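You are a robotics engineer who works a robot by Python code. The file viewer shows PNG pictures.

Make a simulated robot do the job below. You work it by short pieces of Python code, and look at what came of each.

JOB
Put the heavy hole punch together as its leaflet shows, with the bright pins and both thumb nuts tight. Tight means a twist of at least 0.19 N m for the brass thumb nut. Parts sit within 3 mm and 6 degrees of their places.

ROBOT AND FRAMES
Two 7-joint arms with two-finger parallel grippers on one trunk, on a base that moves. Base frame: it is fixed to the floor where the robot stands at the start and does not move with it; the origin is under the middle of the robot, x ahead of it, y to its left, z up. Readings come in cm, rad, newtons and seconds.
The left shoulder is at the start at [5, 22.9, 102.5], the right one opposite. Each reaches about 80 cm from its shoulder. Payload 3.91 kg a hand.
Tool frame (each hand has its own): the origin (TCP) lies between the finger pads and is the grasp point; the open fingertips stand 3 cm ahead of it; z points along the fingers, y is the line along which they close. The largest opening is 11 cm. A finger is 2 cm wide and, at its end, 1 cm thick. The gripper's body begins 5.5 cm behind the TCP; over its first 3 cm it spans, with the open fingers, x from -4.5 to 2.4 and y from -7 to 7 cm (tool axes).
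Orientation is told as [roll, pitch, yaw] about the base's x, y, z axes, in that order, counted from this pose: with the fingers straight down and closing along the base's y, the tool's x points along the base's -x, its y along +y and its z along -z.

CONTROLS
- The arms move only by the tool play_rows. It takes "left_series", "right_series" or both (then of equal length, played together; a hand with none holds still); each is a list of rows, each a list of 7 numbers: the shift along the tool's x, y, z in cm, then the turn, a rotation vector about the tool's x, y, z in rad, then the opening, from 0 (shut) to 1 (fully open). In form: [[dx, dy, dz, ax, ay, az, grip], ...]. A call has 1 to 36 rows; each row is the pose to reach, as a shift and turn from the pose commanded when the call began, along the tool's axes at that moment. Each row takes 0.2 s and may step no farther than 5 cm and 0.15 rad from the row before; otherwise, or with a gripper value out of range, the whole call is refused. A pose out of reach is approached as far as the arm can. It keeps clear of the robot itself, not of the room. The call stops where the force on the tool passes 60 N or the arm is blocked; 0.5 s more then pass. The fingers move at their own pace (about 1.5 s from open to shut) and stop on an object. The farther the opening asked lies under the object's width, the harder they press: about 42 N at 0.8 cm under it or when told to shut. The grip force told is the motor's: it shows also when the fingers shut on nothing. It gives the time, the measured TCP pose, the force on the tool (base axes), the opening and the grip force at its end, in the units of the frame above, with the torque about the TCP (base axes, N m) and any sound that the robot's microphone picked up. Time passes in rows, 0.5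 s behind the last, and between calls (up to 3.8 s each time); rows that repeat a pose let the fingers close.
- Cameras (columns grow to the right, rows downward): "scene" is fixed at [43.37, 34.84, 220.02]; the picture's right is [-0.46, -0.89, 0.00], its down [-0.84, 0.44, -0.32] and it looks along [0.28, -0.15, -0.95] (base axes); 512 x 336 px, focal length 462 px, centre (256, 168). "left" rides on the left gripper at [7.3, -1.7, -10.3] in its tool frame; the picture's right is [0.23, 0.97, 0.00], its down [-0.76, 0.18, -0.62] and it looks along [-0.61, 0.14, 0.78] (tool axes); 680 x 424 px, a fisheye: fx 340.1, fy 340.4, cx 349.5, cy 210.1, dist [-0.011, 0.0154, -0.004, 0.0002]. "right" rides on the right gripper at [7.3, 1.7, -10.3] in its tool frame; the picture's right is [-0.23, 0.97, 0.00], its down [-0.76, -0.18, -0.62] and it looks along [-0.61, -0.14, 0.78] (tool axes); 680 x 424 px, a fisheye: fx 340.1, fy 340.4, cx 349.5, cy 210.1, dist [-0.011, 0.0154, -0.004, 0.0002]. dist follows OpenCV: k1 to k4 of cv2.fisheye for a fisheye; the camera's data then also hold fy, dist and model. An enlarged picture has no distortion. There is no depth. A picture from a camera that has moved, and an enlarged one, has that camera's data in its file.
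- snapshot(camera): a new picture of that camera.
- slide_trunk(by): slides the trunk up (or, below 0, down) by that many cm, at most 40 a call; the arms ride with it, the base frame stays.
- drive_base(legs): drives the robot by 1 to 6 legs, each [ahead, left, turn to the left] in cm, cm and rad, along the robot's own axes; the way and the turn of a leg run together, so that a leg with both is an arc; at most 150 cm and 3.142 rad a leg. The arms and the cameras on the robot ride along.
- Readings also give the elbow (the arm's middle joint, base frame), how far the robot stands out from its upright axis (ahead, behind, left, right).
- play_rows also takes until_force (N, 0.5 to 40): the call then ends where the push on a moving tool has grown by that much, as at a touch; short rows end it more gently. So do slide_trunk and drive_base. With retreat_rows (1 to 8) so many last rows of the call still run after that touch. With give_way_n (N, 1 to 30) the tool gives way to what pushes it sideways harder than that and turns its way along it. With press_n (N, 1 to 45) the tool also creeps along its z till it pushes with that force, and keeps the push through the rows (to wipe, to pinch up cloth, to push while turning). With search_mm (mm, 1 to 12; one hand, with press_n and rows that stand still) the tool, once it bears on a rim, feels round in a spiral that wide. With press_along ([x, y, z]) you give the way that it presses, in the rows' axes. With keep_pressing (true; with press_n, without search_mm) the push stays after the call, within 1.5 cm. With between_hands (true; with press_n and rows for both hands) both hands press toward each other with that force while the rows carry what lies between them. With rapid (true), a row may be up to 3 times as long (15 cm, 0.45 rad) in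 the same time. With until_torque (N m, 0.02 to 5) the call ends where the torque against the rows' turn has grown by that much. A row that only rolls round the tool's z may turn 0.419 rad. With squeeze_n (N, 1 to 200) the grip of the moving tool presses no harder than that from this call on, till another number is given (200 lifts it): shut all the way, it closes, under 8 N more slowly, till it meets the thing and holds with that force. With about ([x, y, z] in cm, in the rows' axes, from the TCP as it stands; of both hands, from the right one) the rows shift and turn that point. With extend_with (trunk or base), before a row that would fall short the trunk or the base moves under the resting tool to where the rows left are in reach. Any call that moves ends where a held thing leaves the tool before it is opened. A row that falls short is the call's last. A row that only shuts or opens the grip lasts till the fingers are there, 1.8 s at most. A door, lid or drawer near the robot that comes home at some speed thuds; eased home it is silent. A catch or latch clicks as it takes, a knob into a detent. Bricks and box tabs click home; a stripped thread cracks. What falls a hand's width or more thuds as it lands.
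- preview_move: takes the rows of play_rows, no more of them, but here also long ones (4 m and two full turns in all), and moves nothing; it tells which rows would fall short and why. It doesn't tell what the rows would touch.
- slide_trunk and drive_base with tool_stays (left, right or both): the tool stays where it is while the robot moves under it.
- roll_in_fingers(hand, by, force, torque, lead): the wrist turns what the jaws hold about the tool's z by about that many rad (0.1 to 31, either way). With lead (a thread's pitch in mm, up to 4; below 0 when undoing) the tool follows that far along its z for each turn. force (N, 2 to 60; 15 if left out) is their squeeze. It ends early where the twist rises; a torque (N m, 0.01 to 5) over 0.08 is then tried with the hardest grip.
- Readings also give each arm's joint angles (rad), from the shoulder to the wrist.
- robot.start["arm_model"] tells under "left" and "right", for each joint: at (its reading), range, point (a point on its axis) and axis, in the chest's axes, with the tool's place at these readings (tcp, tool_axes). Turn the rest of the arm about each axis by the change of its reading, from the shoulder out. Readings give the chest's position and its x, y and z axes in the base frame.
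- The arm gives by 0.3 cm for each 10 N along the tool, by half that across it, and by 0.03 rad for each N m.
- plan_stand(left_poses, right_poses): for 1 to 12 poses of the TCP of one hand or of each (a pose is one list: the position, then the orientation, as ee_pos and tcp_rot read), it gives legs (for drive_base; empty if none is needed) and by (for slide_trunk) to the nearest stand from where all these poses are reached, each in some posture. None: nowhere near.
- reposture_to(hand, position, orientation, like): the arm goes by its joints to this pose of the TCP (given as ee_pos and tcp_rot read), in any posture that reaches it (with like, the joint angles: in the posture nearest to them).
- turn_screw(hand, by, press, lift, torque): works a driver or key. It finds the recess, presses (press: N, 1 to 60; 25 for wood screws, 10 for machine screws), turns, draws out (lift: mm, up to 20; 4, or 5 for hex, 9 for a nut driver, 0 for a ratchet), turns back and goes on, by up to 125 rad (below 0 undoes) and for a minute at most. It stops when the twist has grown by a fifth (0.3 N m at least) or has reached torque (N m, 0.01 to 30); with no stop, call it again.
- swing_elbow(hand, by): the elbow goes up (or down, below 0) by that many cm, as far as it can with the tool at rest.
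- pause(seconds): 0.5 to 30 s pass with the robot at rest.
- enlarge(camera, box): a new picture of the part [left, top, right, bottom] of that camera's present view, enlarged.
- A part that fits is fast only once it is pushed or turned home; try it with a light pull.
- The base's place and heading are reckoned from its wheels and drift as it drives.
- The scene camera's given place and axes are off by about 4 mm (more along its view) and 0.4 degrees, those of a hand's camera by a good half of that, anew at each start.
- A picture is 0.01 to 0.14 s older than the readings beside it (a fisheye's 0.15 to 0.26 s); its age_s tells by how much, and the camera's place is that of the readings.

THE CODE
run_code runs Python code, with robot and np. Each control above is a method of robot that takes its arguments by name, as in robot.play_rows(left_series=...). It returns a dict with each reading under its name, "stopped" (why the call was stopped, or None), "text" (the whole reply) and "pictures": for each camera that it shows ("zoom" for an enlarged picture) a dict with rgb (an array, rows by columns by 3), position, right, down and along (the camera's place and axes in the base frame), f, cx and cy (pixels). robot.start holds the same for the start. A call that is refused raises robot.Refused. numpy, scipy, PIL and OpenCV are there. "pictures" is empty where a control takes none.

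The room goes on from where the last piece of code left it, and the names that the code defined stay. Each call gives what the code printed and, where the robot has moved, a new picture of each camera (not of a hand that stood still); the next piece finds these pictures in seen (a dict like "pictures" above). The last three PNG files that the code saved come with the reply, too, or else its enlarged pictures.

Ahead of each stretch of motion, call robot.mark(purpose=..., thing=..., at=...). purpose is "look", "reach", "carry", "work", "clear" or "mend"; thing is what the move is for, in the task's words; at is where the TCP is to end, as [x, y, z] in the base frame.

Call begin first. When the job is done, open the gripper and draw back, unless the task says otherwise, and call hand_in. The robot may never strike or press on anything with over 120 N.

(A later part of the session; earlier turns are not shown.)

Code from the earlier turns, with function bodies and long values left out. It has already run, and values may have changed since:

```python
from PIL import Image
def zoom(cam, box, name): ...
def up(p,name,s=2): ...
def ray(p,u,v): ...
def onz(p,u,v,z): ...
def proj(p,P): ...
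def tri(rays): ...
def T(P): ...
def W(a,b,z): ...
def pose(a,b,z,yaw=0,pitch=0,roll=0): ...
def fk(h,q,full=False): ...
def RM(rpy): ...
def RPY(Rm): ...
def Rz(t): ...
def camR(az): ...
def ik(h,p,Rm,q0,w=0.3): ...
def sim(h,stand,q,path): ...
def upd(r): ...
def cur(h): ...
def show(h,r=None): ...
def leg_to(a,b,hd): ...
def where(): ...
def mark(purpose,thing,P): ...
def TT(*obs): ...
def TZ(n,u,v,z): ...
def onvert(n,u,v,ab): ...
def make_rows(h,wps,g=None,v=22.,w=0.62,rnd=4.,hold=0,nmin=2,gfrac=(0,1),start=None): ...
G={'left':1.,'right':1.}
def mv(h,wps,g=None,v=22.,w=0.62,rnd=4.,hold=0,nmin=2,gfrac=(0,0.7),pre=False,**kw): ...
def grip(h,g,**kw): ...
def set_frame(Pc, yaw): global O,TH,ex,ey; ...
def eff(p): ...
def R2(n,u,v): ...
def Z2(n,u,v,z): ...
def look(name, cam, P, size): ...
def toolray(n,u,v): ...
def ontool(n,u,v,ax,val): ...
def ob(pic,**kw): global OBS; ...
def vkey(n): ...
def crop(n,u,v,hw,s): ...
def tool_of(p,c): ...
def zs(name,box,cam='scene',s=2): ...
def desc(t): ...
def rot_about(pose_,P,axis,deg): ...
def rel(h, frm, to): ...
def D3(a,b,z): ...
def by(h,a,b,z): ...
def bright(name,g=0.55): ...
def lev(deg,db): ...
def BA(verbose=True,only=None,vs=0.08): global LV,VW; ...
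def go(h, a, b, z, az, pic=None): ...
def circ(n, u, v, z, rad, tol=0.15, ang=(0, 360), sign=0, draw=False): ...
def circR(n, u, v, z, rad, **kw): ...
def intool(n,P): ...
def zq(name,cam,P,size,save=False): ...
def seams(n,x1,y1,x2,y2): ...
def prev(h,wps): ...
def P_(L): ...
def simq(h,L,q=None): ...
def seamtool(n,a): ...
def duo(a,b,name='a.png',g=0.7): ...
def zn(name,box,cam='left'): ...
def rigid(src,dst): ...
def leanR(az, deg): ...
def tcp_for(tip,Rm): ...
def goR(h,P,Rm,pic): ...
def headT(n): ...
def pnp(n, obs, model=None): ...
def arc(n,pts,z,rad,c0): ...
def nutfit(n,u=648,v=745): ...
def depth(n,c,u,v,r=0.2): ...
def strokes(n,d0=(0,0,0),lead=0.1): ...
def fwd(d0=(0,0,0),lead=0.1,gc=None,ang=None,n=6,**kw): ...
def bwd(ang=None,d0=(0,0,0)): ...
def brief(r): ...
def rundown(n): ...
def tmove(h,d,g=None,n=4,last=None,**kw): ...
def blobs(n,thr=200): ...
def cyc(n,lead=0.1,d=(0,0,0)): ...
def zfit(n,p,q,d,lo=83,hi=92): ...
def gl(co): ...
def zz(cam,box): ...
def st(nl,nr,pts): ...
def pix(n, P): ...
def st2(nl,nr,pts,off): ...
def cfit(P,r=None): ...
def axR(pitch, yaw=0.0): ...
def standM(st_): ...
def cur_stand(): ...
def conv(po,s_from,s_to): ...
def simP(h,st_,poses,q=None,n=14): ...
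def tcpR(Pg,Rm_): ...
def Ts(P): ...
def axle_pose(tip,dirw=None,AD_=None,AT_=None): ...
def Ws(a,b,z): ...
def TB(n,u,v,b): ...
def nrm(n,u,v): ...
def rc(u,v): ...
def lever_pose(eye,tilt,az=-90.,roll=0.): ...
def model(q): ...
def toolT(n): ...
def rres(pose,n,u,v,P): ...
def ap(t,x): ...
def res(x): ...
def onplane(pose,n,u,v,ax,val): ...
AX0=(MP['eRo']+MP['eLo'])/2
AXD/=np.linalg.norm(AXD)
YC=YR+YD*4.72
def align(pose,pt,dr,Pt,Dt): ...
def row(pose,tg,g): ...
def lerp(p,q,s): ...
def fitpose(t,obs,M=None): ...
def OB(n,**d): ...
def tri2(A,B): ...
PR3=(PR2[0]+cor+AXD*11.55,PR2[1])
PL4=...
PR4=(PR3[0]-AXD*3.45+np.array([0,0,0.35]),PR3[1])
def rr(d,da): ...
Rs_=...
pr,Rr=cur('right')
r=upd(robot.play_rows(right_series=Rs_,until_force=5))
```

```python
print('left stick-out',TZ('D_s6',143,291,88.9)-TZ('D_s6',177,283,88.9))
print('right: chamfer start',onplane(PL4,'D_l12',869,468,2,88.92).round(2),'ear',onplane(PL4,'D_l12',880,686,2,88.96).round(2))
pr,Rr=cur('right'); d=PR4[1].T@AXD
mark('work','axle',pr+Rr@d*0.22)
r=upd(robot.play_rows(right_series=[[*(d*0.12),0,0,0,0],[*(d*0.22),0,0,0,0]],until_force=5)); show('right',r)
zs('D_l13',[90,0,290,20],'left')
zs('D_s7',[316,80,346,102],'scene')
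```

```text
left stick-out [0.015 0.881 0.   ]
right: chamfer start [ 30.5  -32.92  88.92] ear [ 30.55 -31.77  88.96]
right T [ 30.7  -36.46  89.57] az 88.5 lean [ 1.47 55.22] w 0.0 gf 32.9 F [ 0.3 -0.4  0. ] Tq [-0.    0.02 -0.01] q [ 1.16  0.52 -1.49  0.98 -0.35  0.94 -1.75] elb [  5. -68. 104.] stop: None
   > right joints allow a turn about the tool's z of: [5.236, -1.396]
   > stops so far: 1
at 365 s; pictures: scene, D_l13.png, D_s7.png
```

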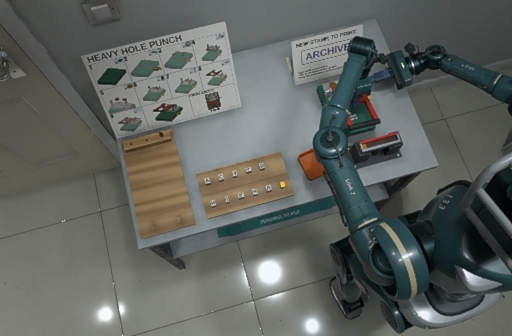

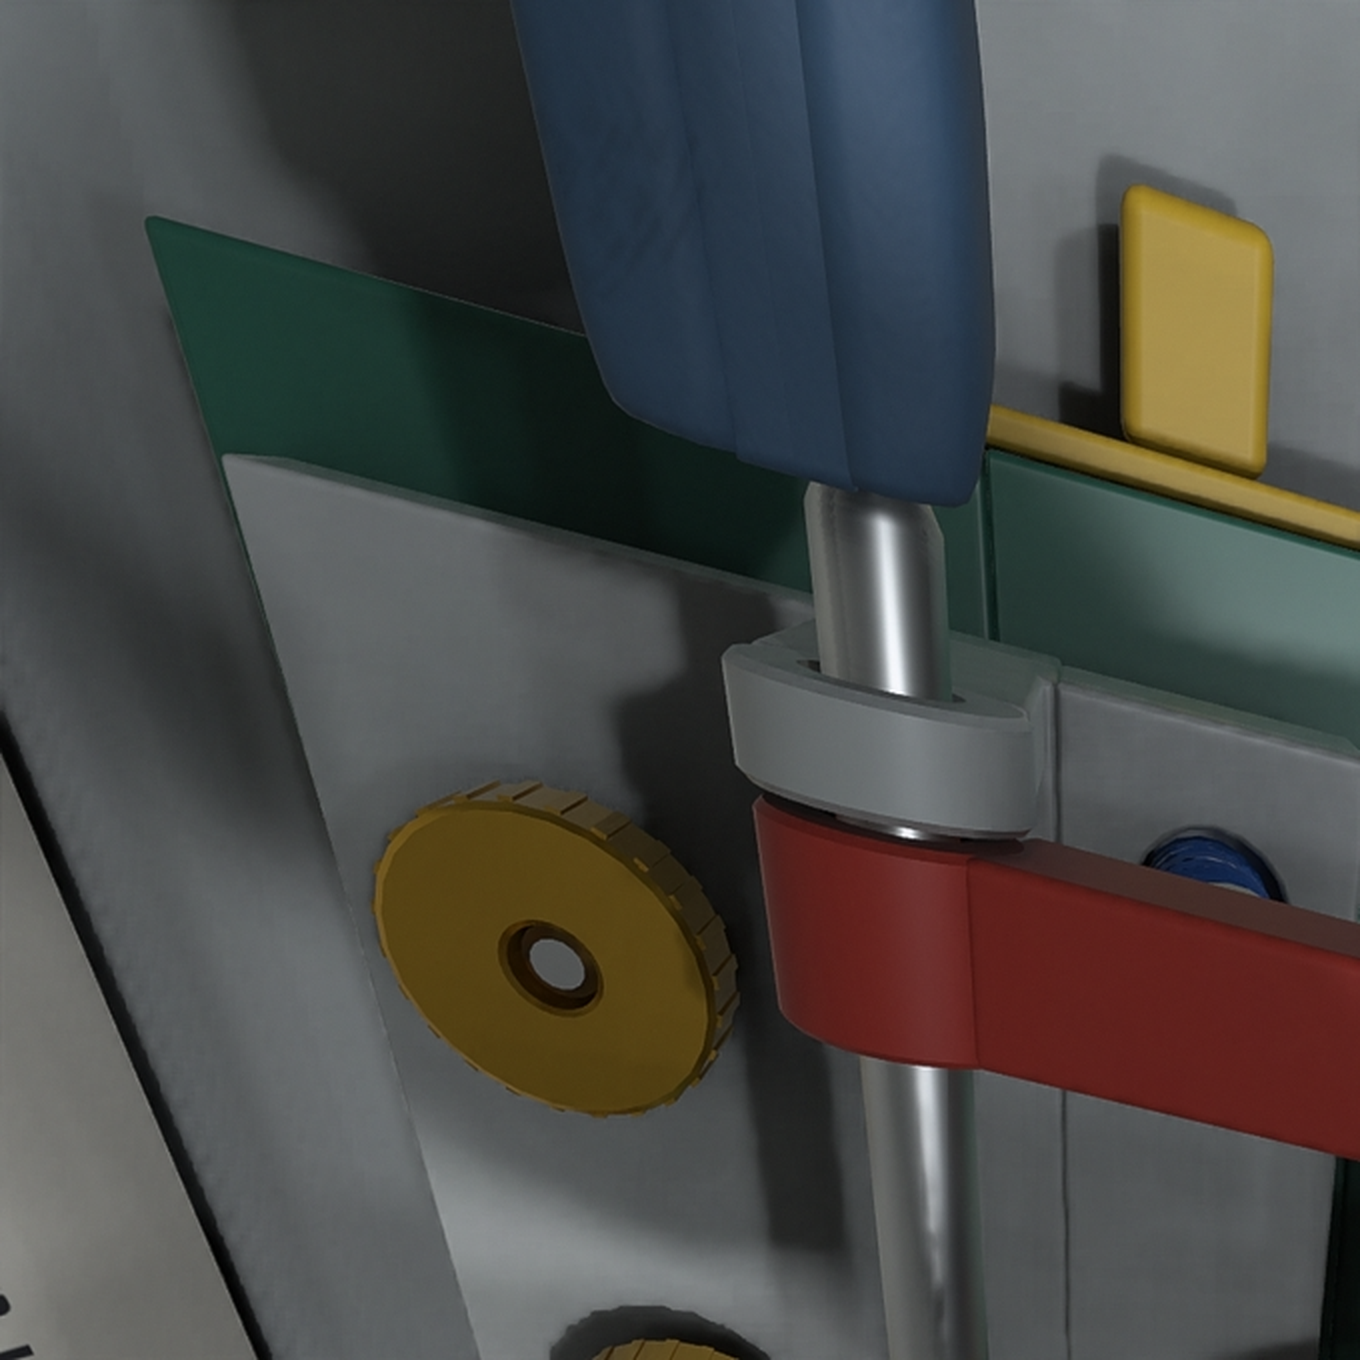

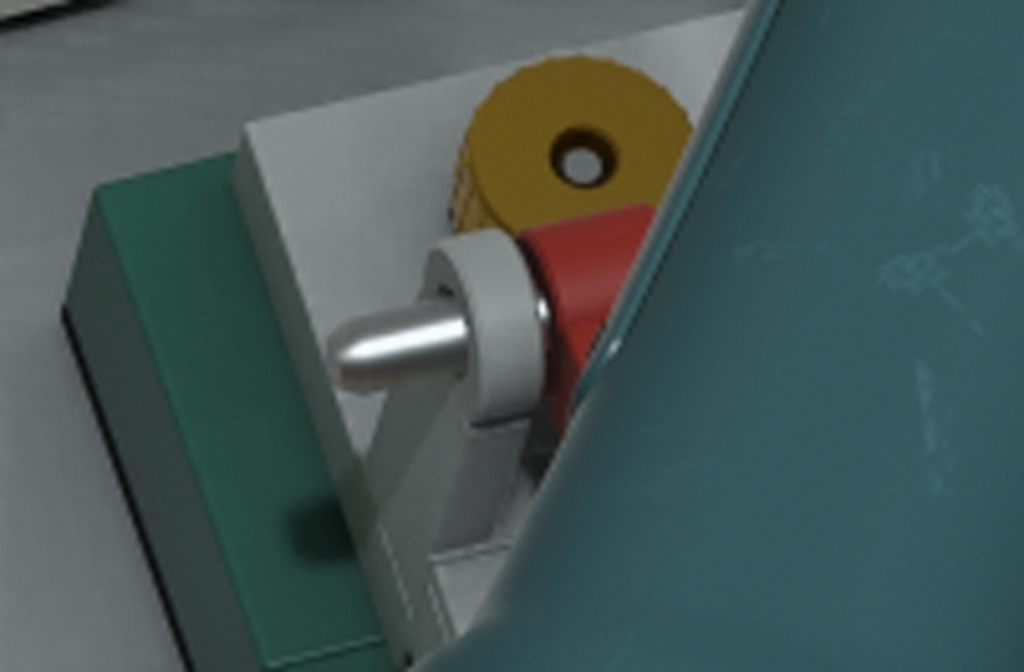

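```python
print('left stick-out',TZ('D_s7',334,361,88.9)-TZ('D_s7',451,334,88.9))
print('right',0.3+onplane(PL4,'D_l13',880,682,2,88.96)[1]-onplane(PL4,'D_l13',874,522,2,88.92)[1])
Pax=PL4[0]+PL4[1]@YC
Ls=[row(PL4,rot_about(PL4,Pax,-AXD,a_),0) for a_ in(0.6,1.3,2.0,2.7,3.4,4.0)]
print((rot_about(PL4,Pax,-AXD,4)[0]-PL4[0]).round(2))
Rs_=[[*(-d*s),0,0,0,0] for s in(0.3,0.75,1.2,1.65,2.1,2.5)]
assert (rot_about(PL4,Pax,-AXD,4)[0]-PL4[0])[2]<0
pl,Rl=cur('left'); mark('carry','red lever',pl+Rl@np.array(Ls[-1][:3]))
r=upd(robot.play_rows(left_series=Ls,right_series=Rs_,until_force=2.2)); show('left',r); show('right')
zs('D_r14',[170,0,510,160],'right')
```

```text
left stick-out [0.027 1.268 0.   ]
right 1.1553539901484342
[-0.29  0.01 -0.42]
left T [ 24.6  -26.34  92.97] az -91.7 lean [-14.45   0.33] w 1.43 gf 42.2 F [-0.1 -0.3 -2.7] Tq [ 0.02 -0.04  0.01] q [ 1.44  0.07 -1.43  0.87 -1.59  1.78 -0.88] elb [  6.  -9. 112.] stop: stopped in row 4 (left hand): the force on the tool changed by as much as was asked; the commanded pose now lies on the row's line, as far along as the tool got
   > left joints allow a turn about the tool's z of: [2.094, -3.84]
   > right joints allow a turn about the tool's z of: [5.236, -1.396]
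   > stops so far: 1
   > stopped in row 4 (left hand): the force on the tool changed by as much as was asked; the commanded pose now lies on the row's line, as far along as the tool got
right T [ 30.54 -36.76  89.58] az 88.5 lean [ 1.36 55.22] w 0.0 gf 32.5 F [-0.7 -0.2 -0.3] Tq [ 0.03  0.03 -0.02] q [ 1.16  0.52 -1.48  0.98 -0.36  0.95 -1.75] elb [  5. -69. 104.] stop: stopped in row 4 (left hand): the force on the tool changed by as much as was asked; the commanded pose now lies on the row's line, as far along as the tool got
at 366 s; pictures: scene, right, D_r14.png
```

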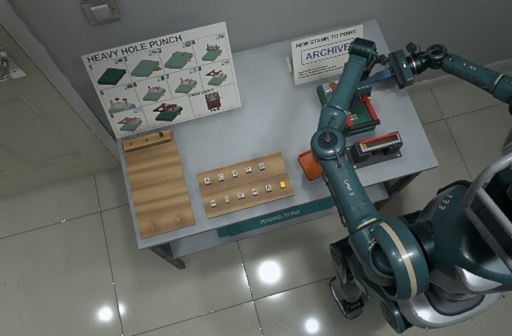

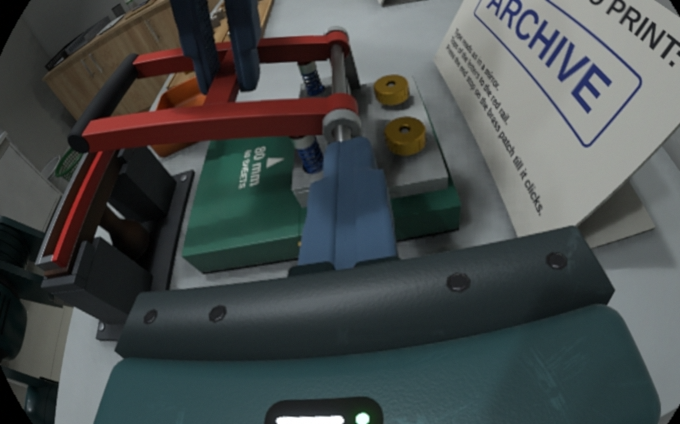

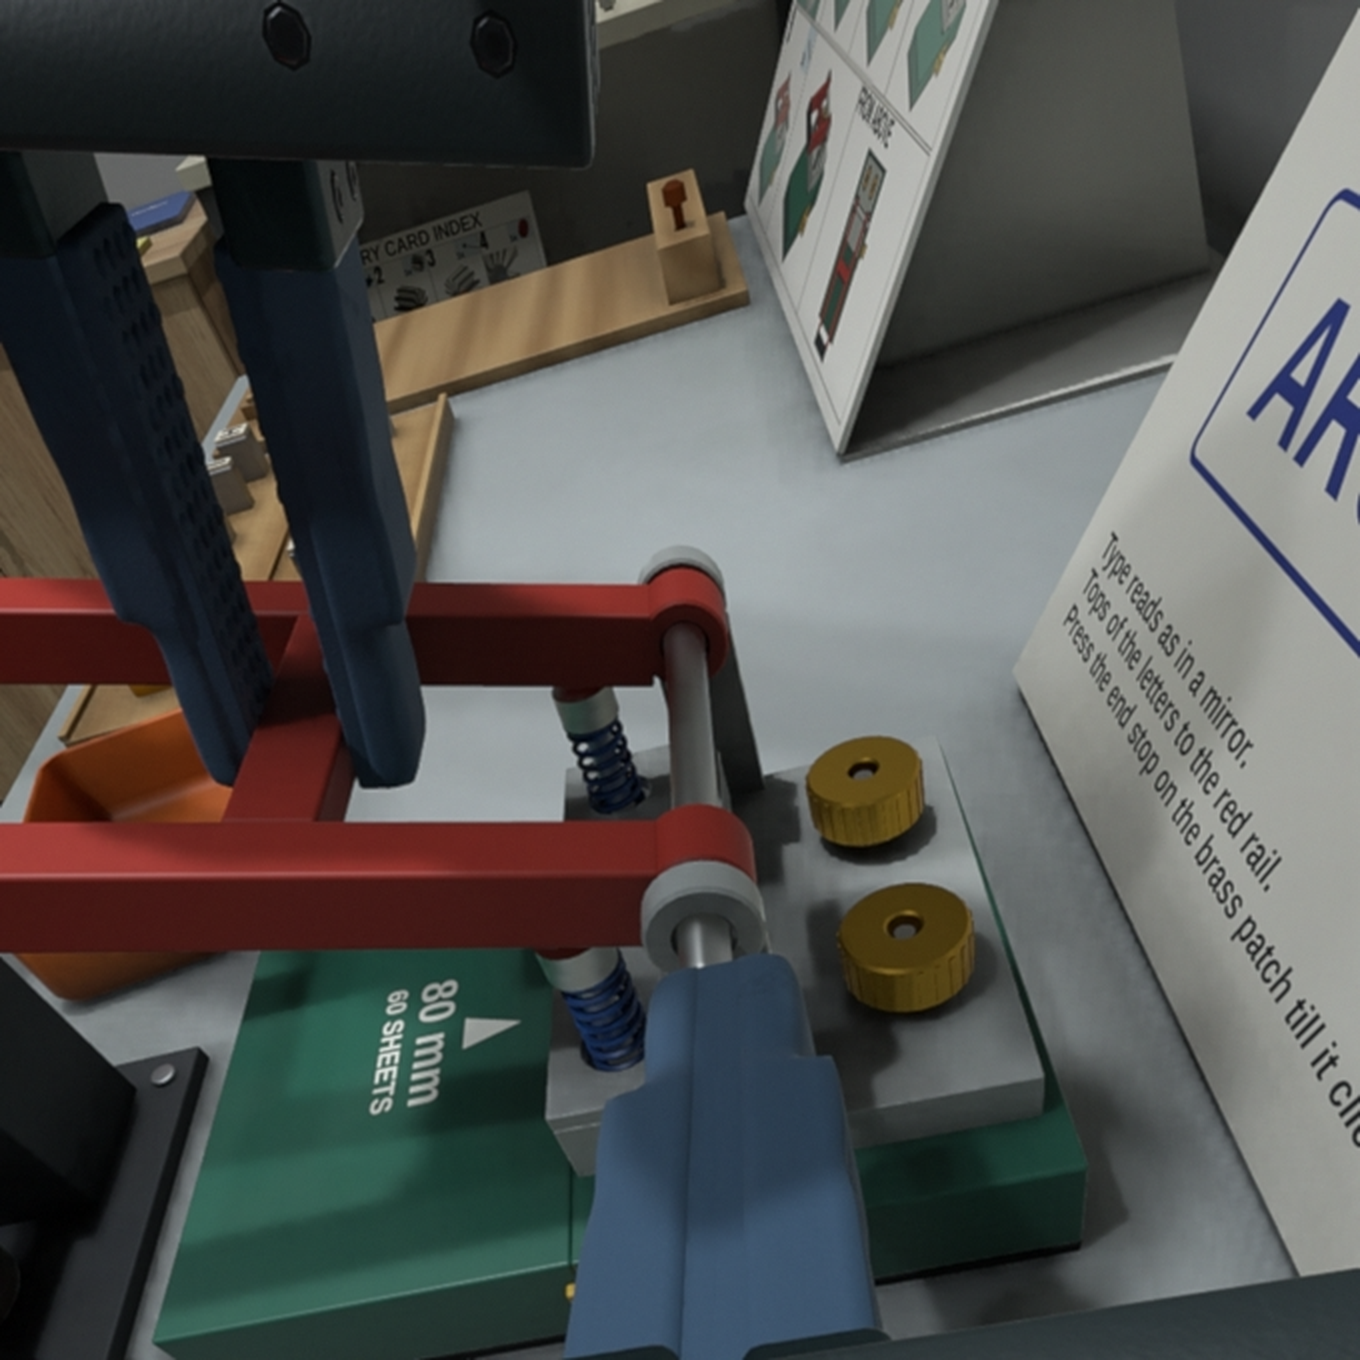

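```python
pl,Rl=cur('left'); pr,Rr=cur('right')
G['left']=3.2/11
wl=[(pl-Rl[:,2]*7,None),(W(22,-4,104),camR(-90))]
Ls=make_rows('left',wl,g=7,v=18,rnd=2.5,gfrac=(0.35,0.9))
G['right']=0
Rs_=make_rows('right',[(W(28,-51,96),None)],g=7,v=40,nmin=len(Ls),gfrac=(0.2,0.9))
Ls=[[0,0,0,0,0,0,3.2/11]]*2+Ls; Rs_=[[0,0,0,0,0,0,0]]*2+Rs_
print(len(Ls),len(Rs_)); t_=robot.preview_move(left_series=Ls,right_series=Rs_)['text']; print(t_)
assert 'every row is in reach' in t_
mark('clear','red lever',wl[-1][0])
r=upd(robot.play_rows(left_series=Ls,right_series=Rs_)); G['left']=G['right']=7/11; show('left',r); show('right')
zs('E_s1',[300,65,400,145],'scene')
zq('E_r1','right',W(25,-28,86.5),28,save=True)
zs('E_l1',[0,0,680,100],'left')
```

```text
13 13
every row is in reach
left T [ 21.94  -4.13 104.22] az -90.1 lean [0.57 0.17] w 6.97 gf 0.0 F [-0.2  0.3 -0.7] Tq [ 0.05 -0.01  0.01] q [ 1.63  0.77 -1.4   1.45 -1.57  1.78 -0.97] elb [ -4.  11. 117.] stop: None
   > left joints allow a turn about the tool's z of: [1.92, -3.84]
   > right joints allow a turn about the tool's z of: [5.061, -1.396]
   > stops so far: 1
right T [ 28.21 -51.04  96.11] az 88.9 lean [ 1.66 55.15] w 6.96 gf 0.0 F [-0.  -0.3  0.1] Tq [ 0.01 -0.02 -0.03] q [ 1.23  0.9  -1.46  1.19 -0.34  1.13 -1.7 ] elb [ -0. -78. 108.] stop: None
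at 370 s; pictures: scene, right, left, E_s1.png, E_r1.png, E_l1.png
```

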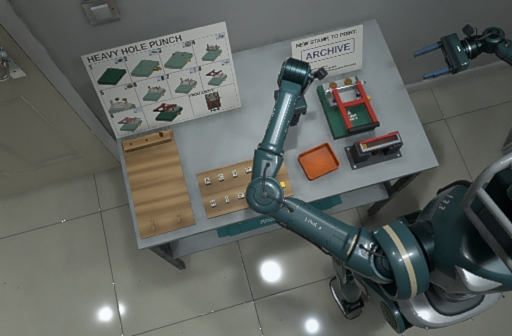

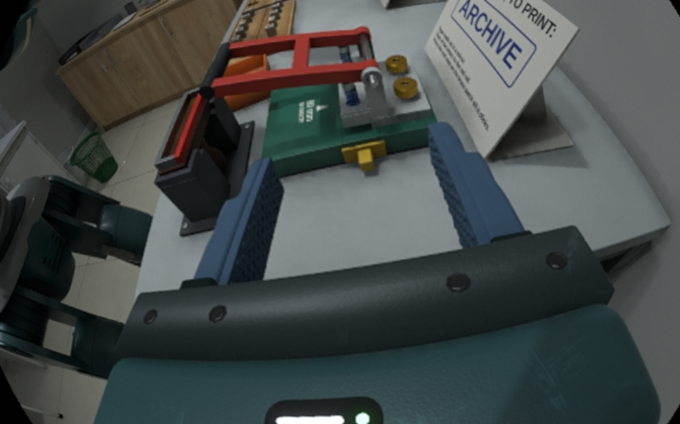

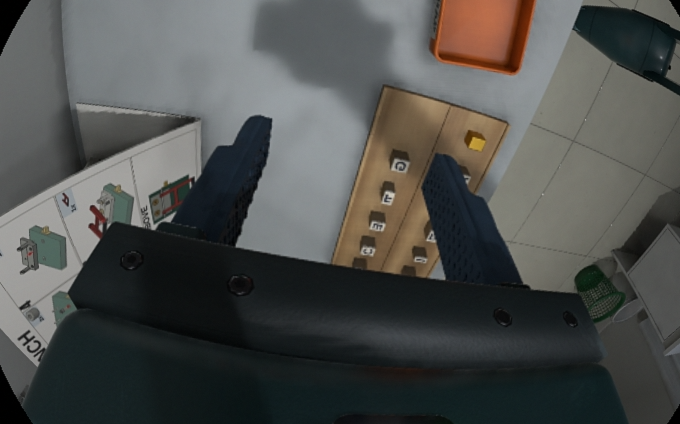

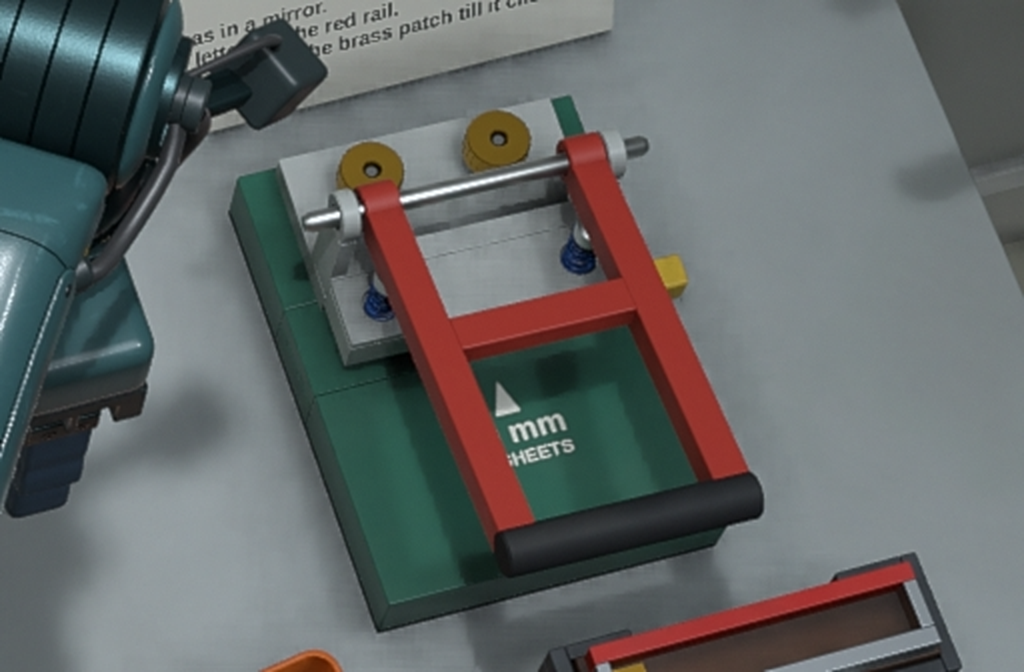

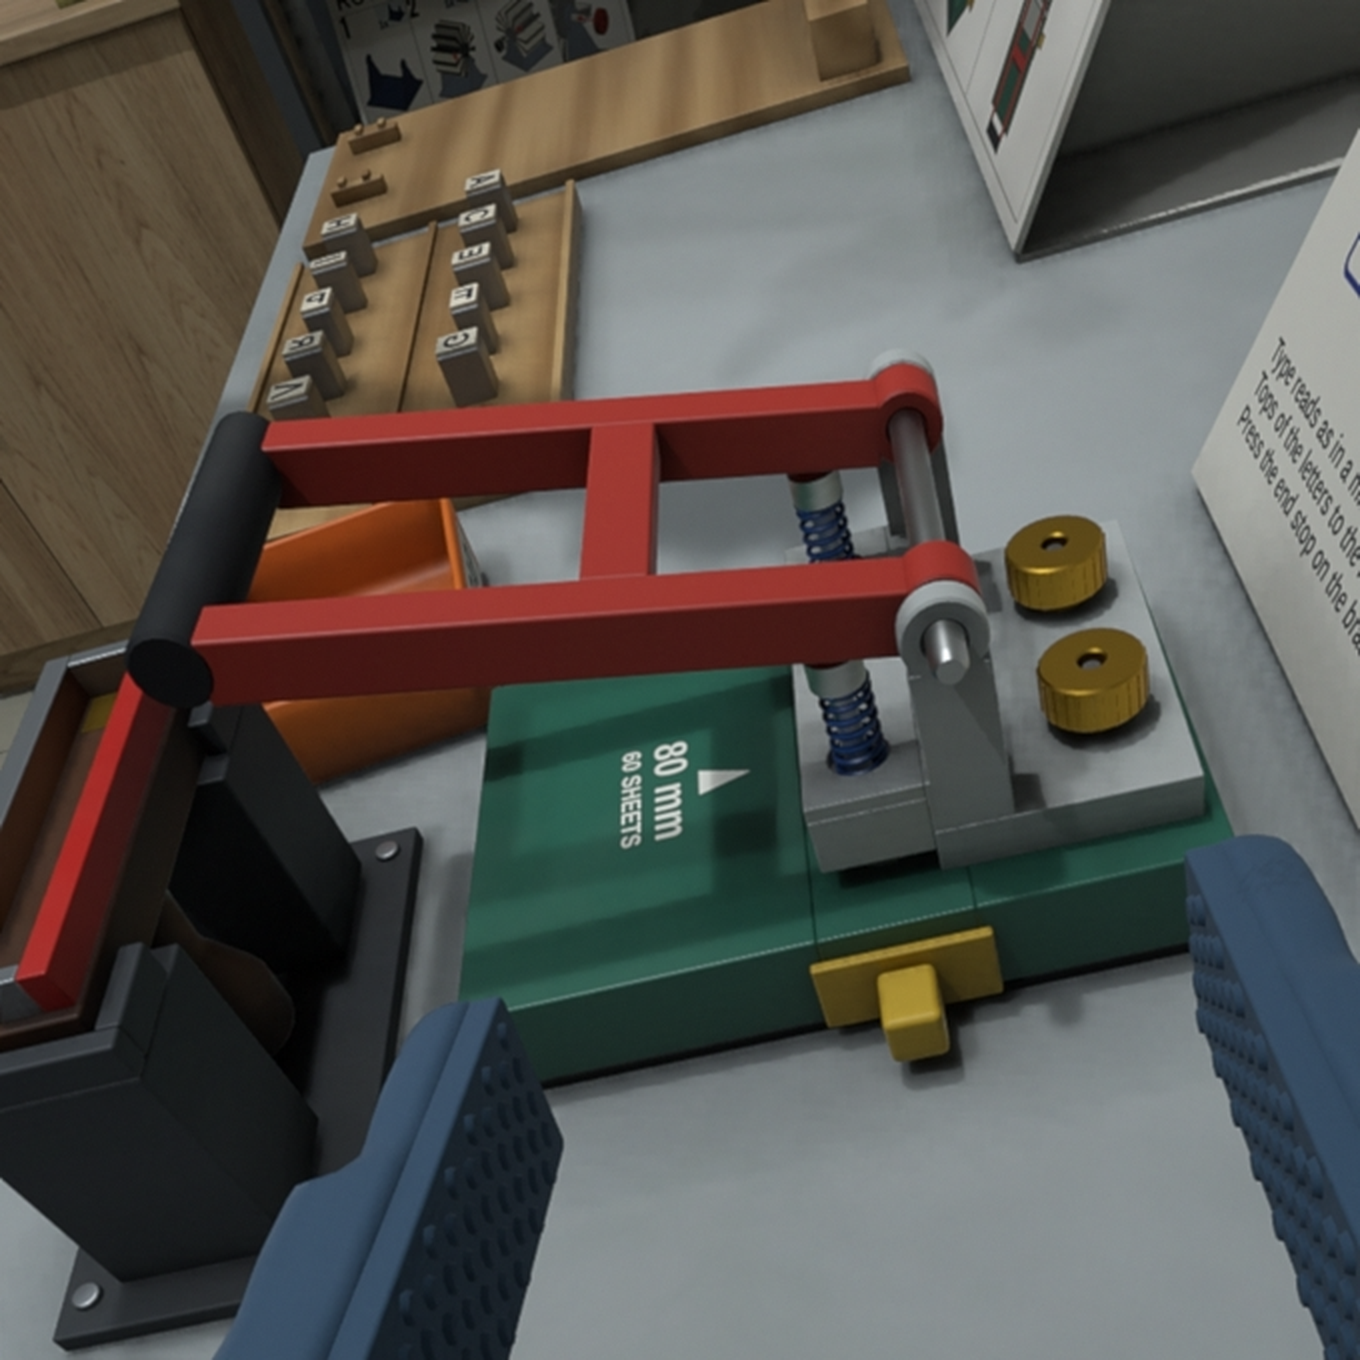

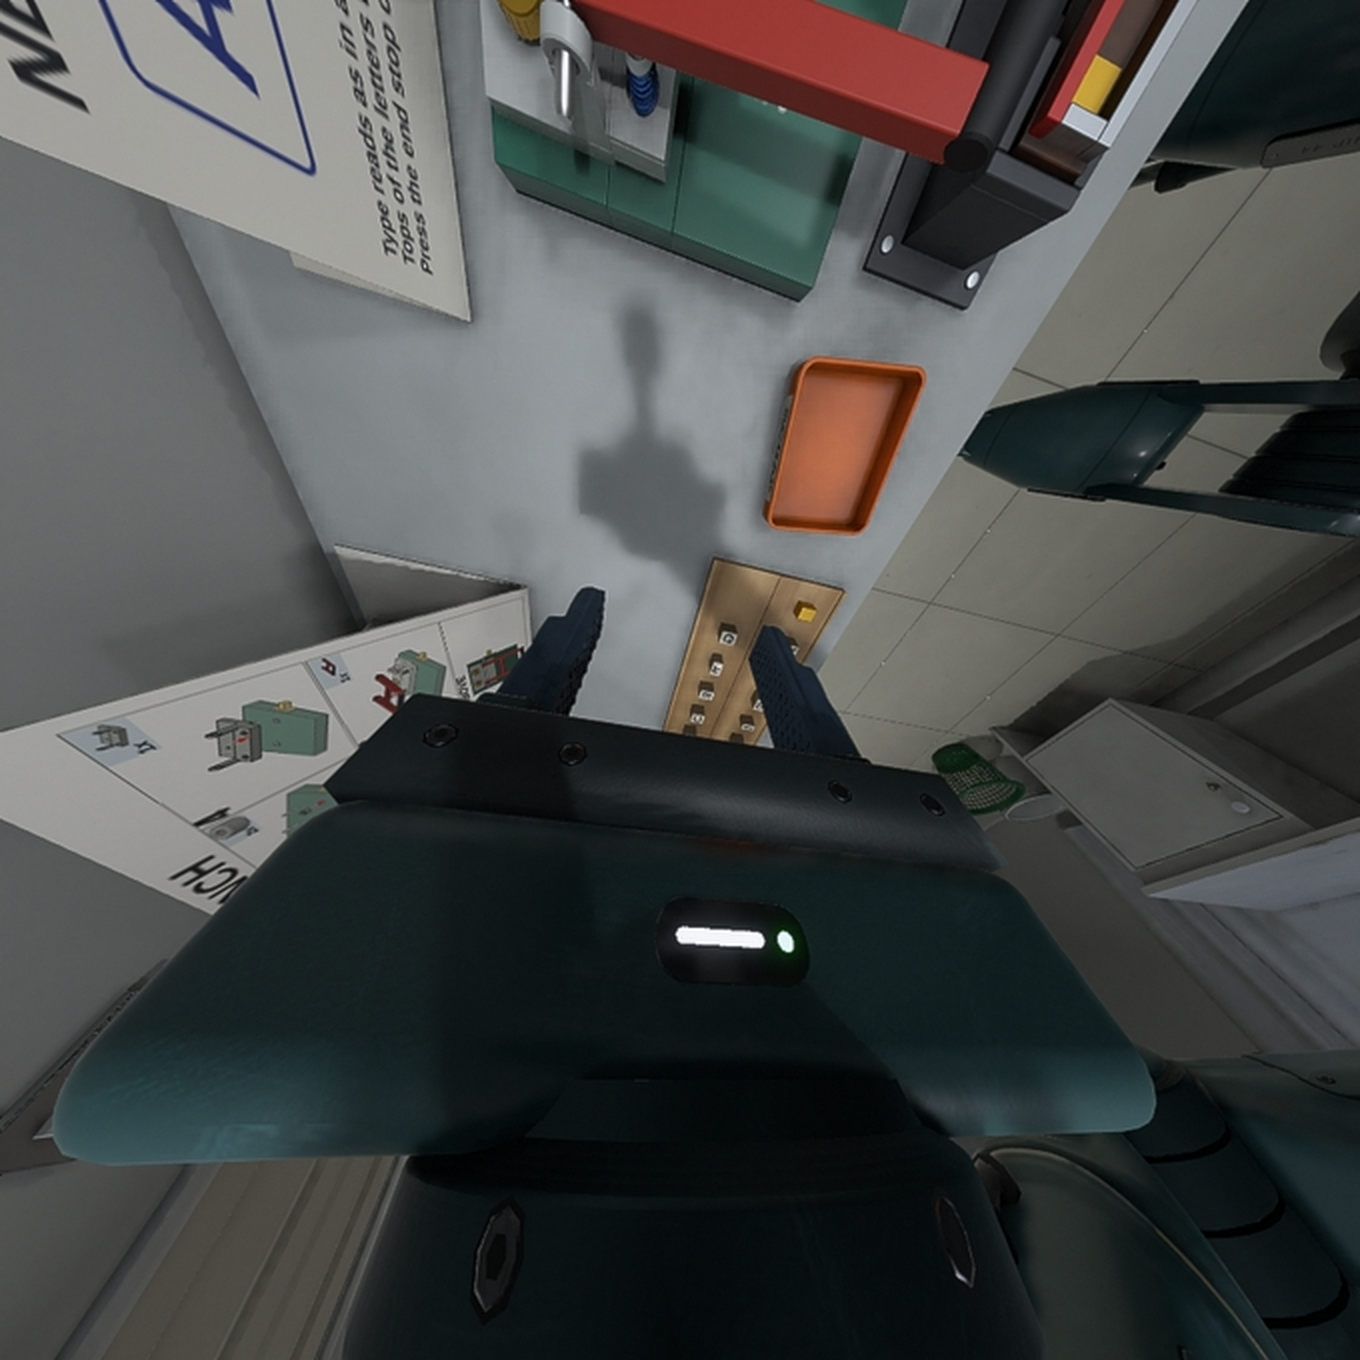

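```python
PR5=fitpose(toolT('E_r1'),OB('E_r1',seamFR=(815,941),seamBR=(973,906),tip=(750,772),HFR=(803,810),HBR=(1202,776),HBL=(1114,521),eRo=(944,637),nR=(1091,658),nL=(1055,540)))
h=onplane(PR5,'E_r1',170,673,1,-30.95); print('handle end',h.round(2),'tilt',np.degrees(np.arctan2(h[2]-88.96,30.55-h[0])))
a1=onplane(PR5,'E_r1',196,643,1,-30.7); a2=onplane(PR5,'E_r1',903,594,1,-30.95); print(a1.round(2),a2.round(2),np.degrees(np.arctan2(a1[2]-a2[2],a2[0]-a1[0])))
zs('E_s2',[324,74,368,102],'scene')
zq('E_r2','right',W(29.5,-31,85.5),13,save=True)
a=robot.start['pictures']['scene']['rgb']; b=robot.snapshot(camera='scene')['pictures']['scene']['rgb']
Image.fromarray(np.vstack([a,b])).resize((1024,1344),Image.LANCZOS).save('cmp.png')
```

```text
corr [0.5  0.27 0.08] [ 0.33 -0.06  0.77] [('seamFR', 0.6), ('seamBR', 1.1), ('tip', 0.7), ('HFR', 1.0), ('HBR', 1.0), ('HBL', 1.4), ('eRo', 1.5), ('nR', 0.2), ('nL', 1.4)]
handle end [ 14.88 -30.95  91.91] tilt 10.658494943184811
[ 15.62 -30.7   92.25] [ 29.9  -30.95  89.66] 10.269621654459074
at 370 s; pictures: E_s2.png, E_r2.png, cmp.png
```

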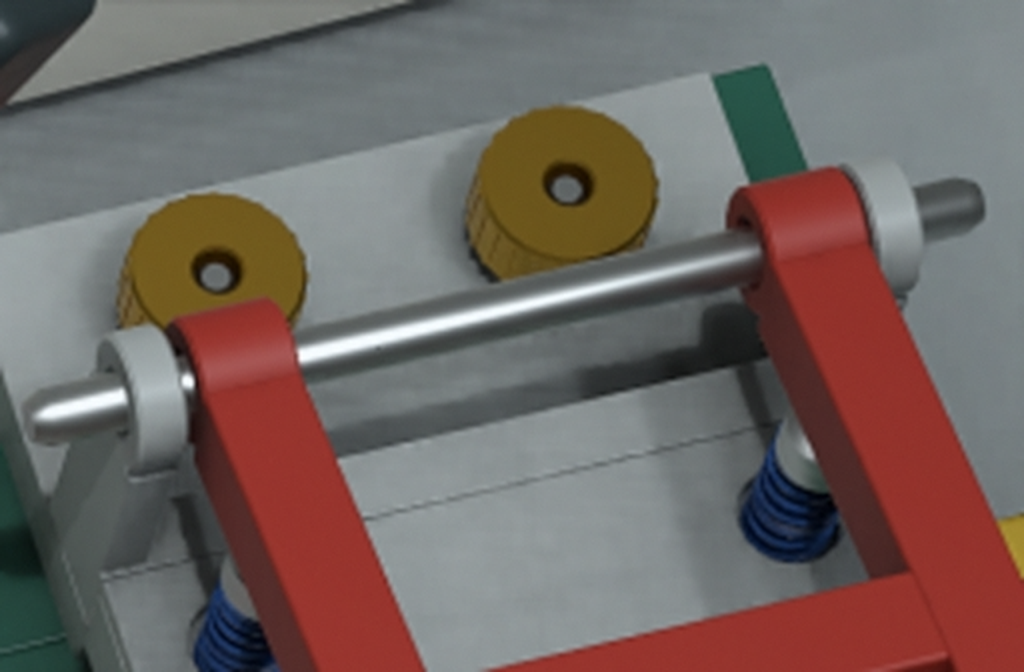

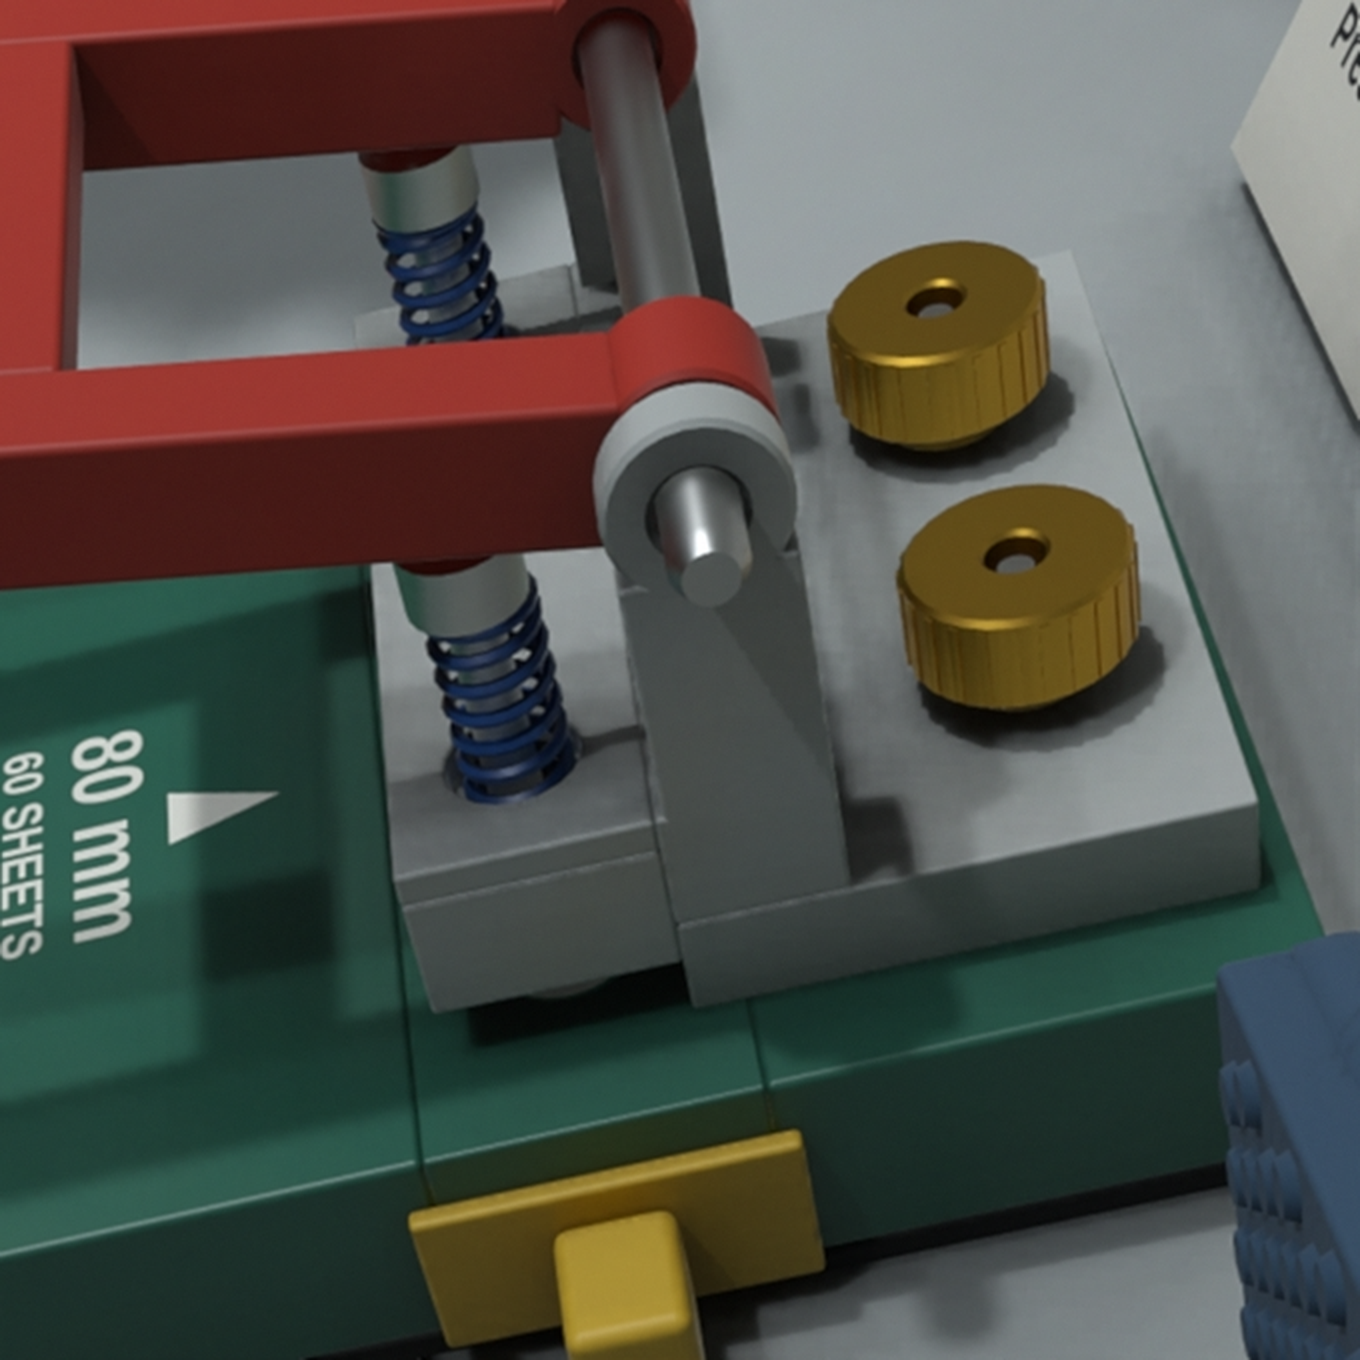

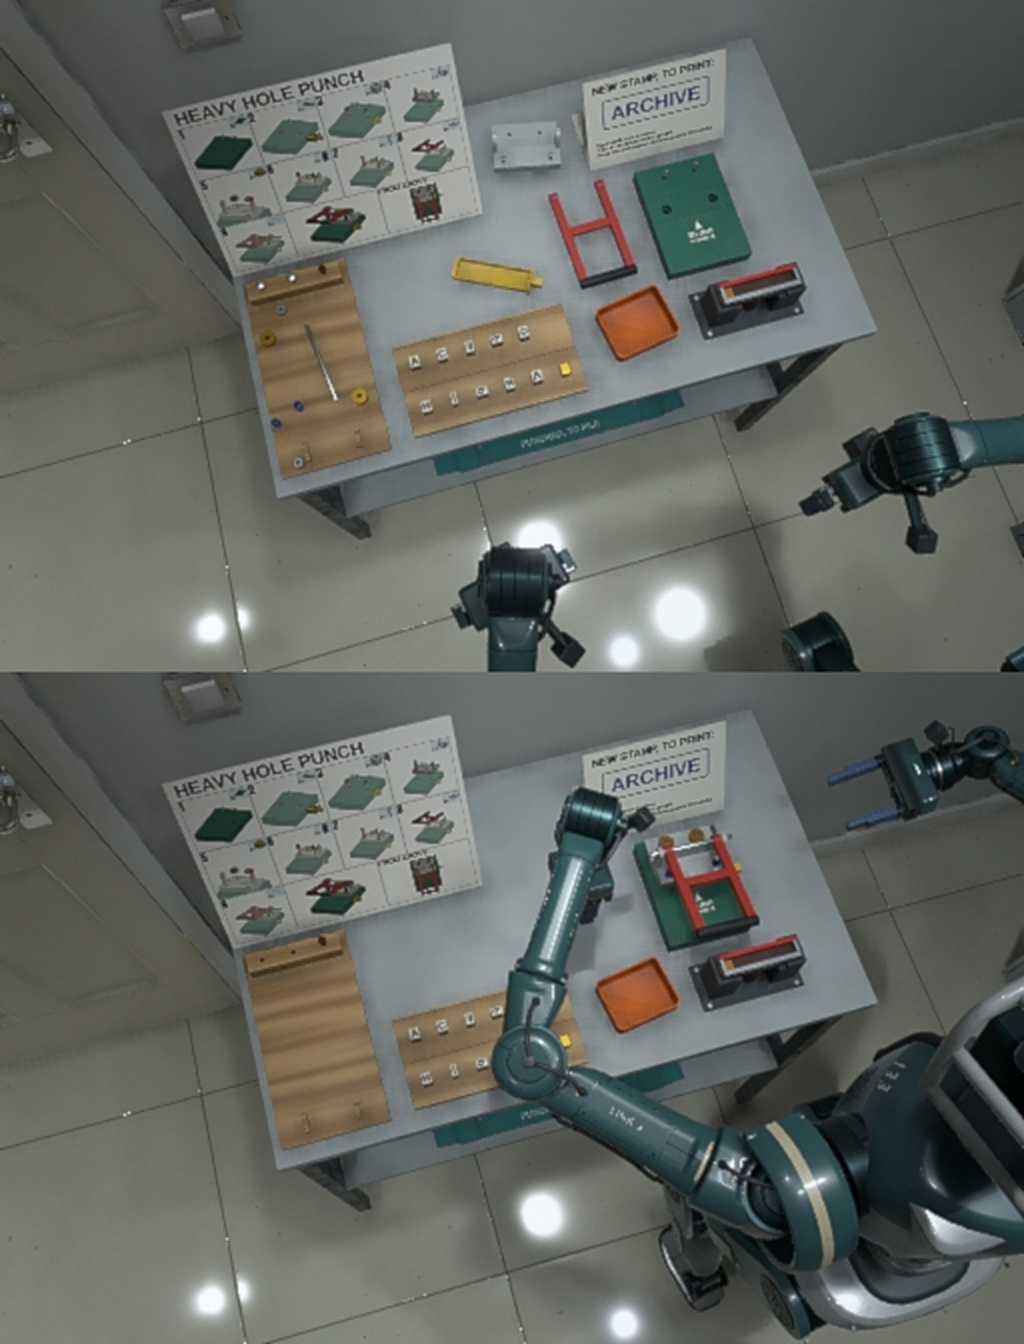

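Request:
hand_in()

```text
Handed in.
```

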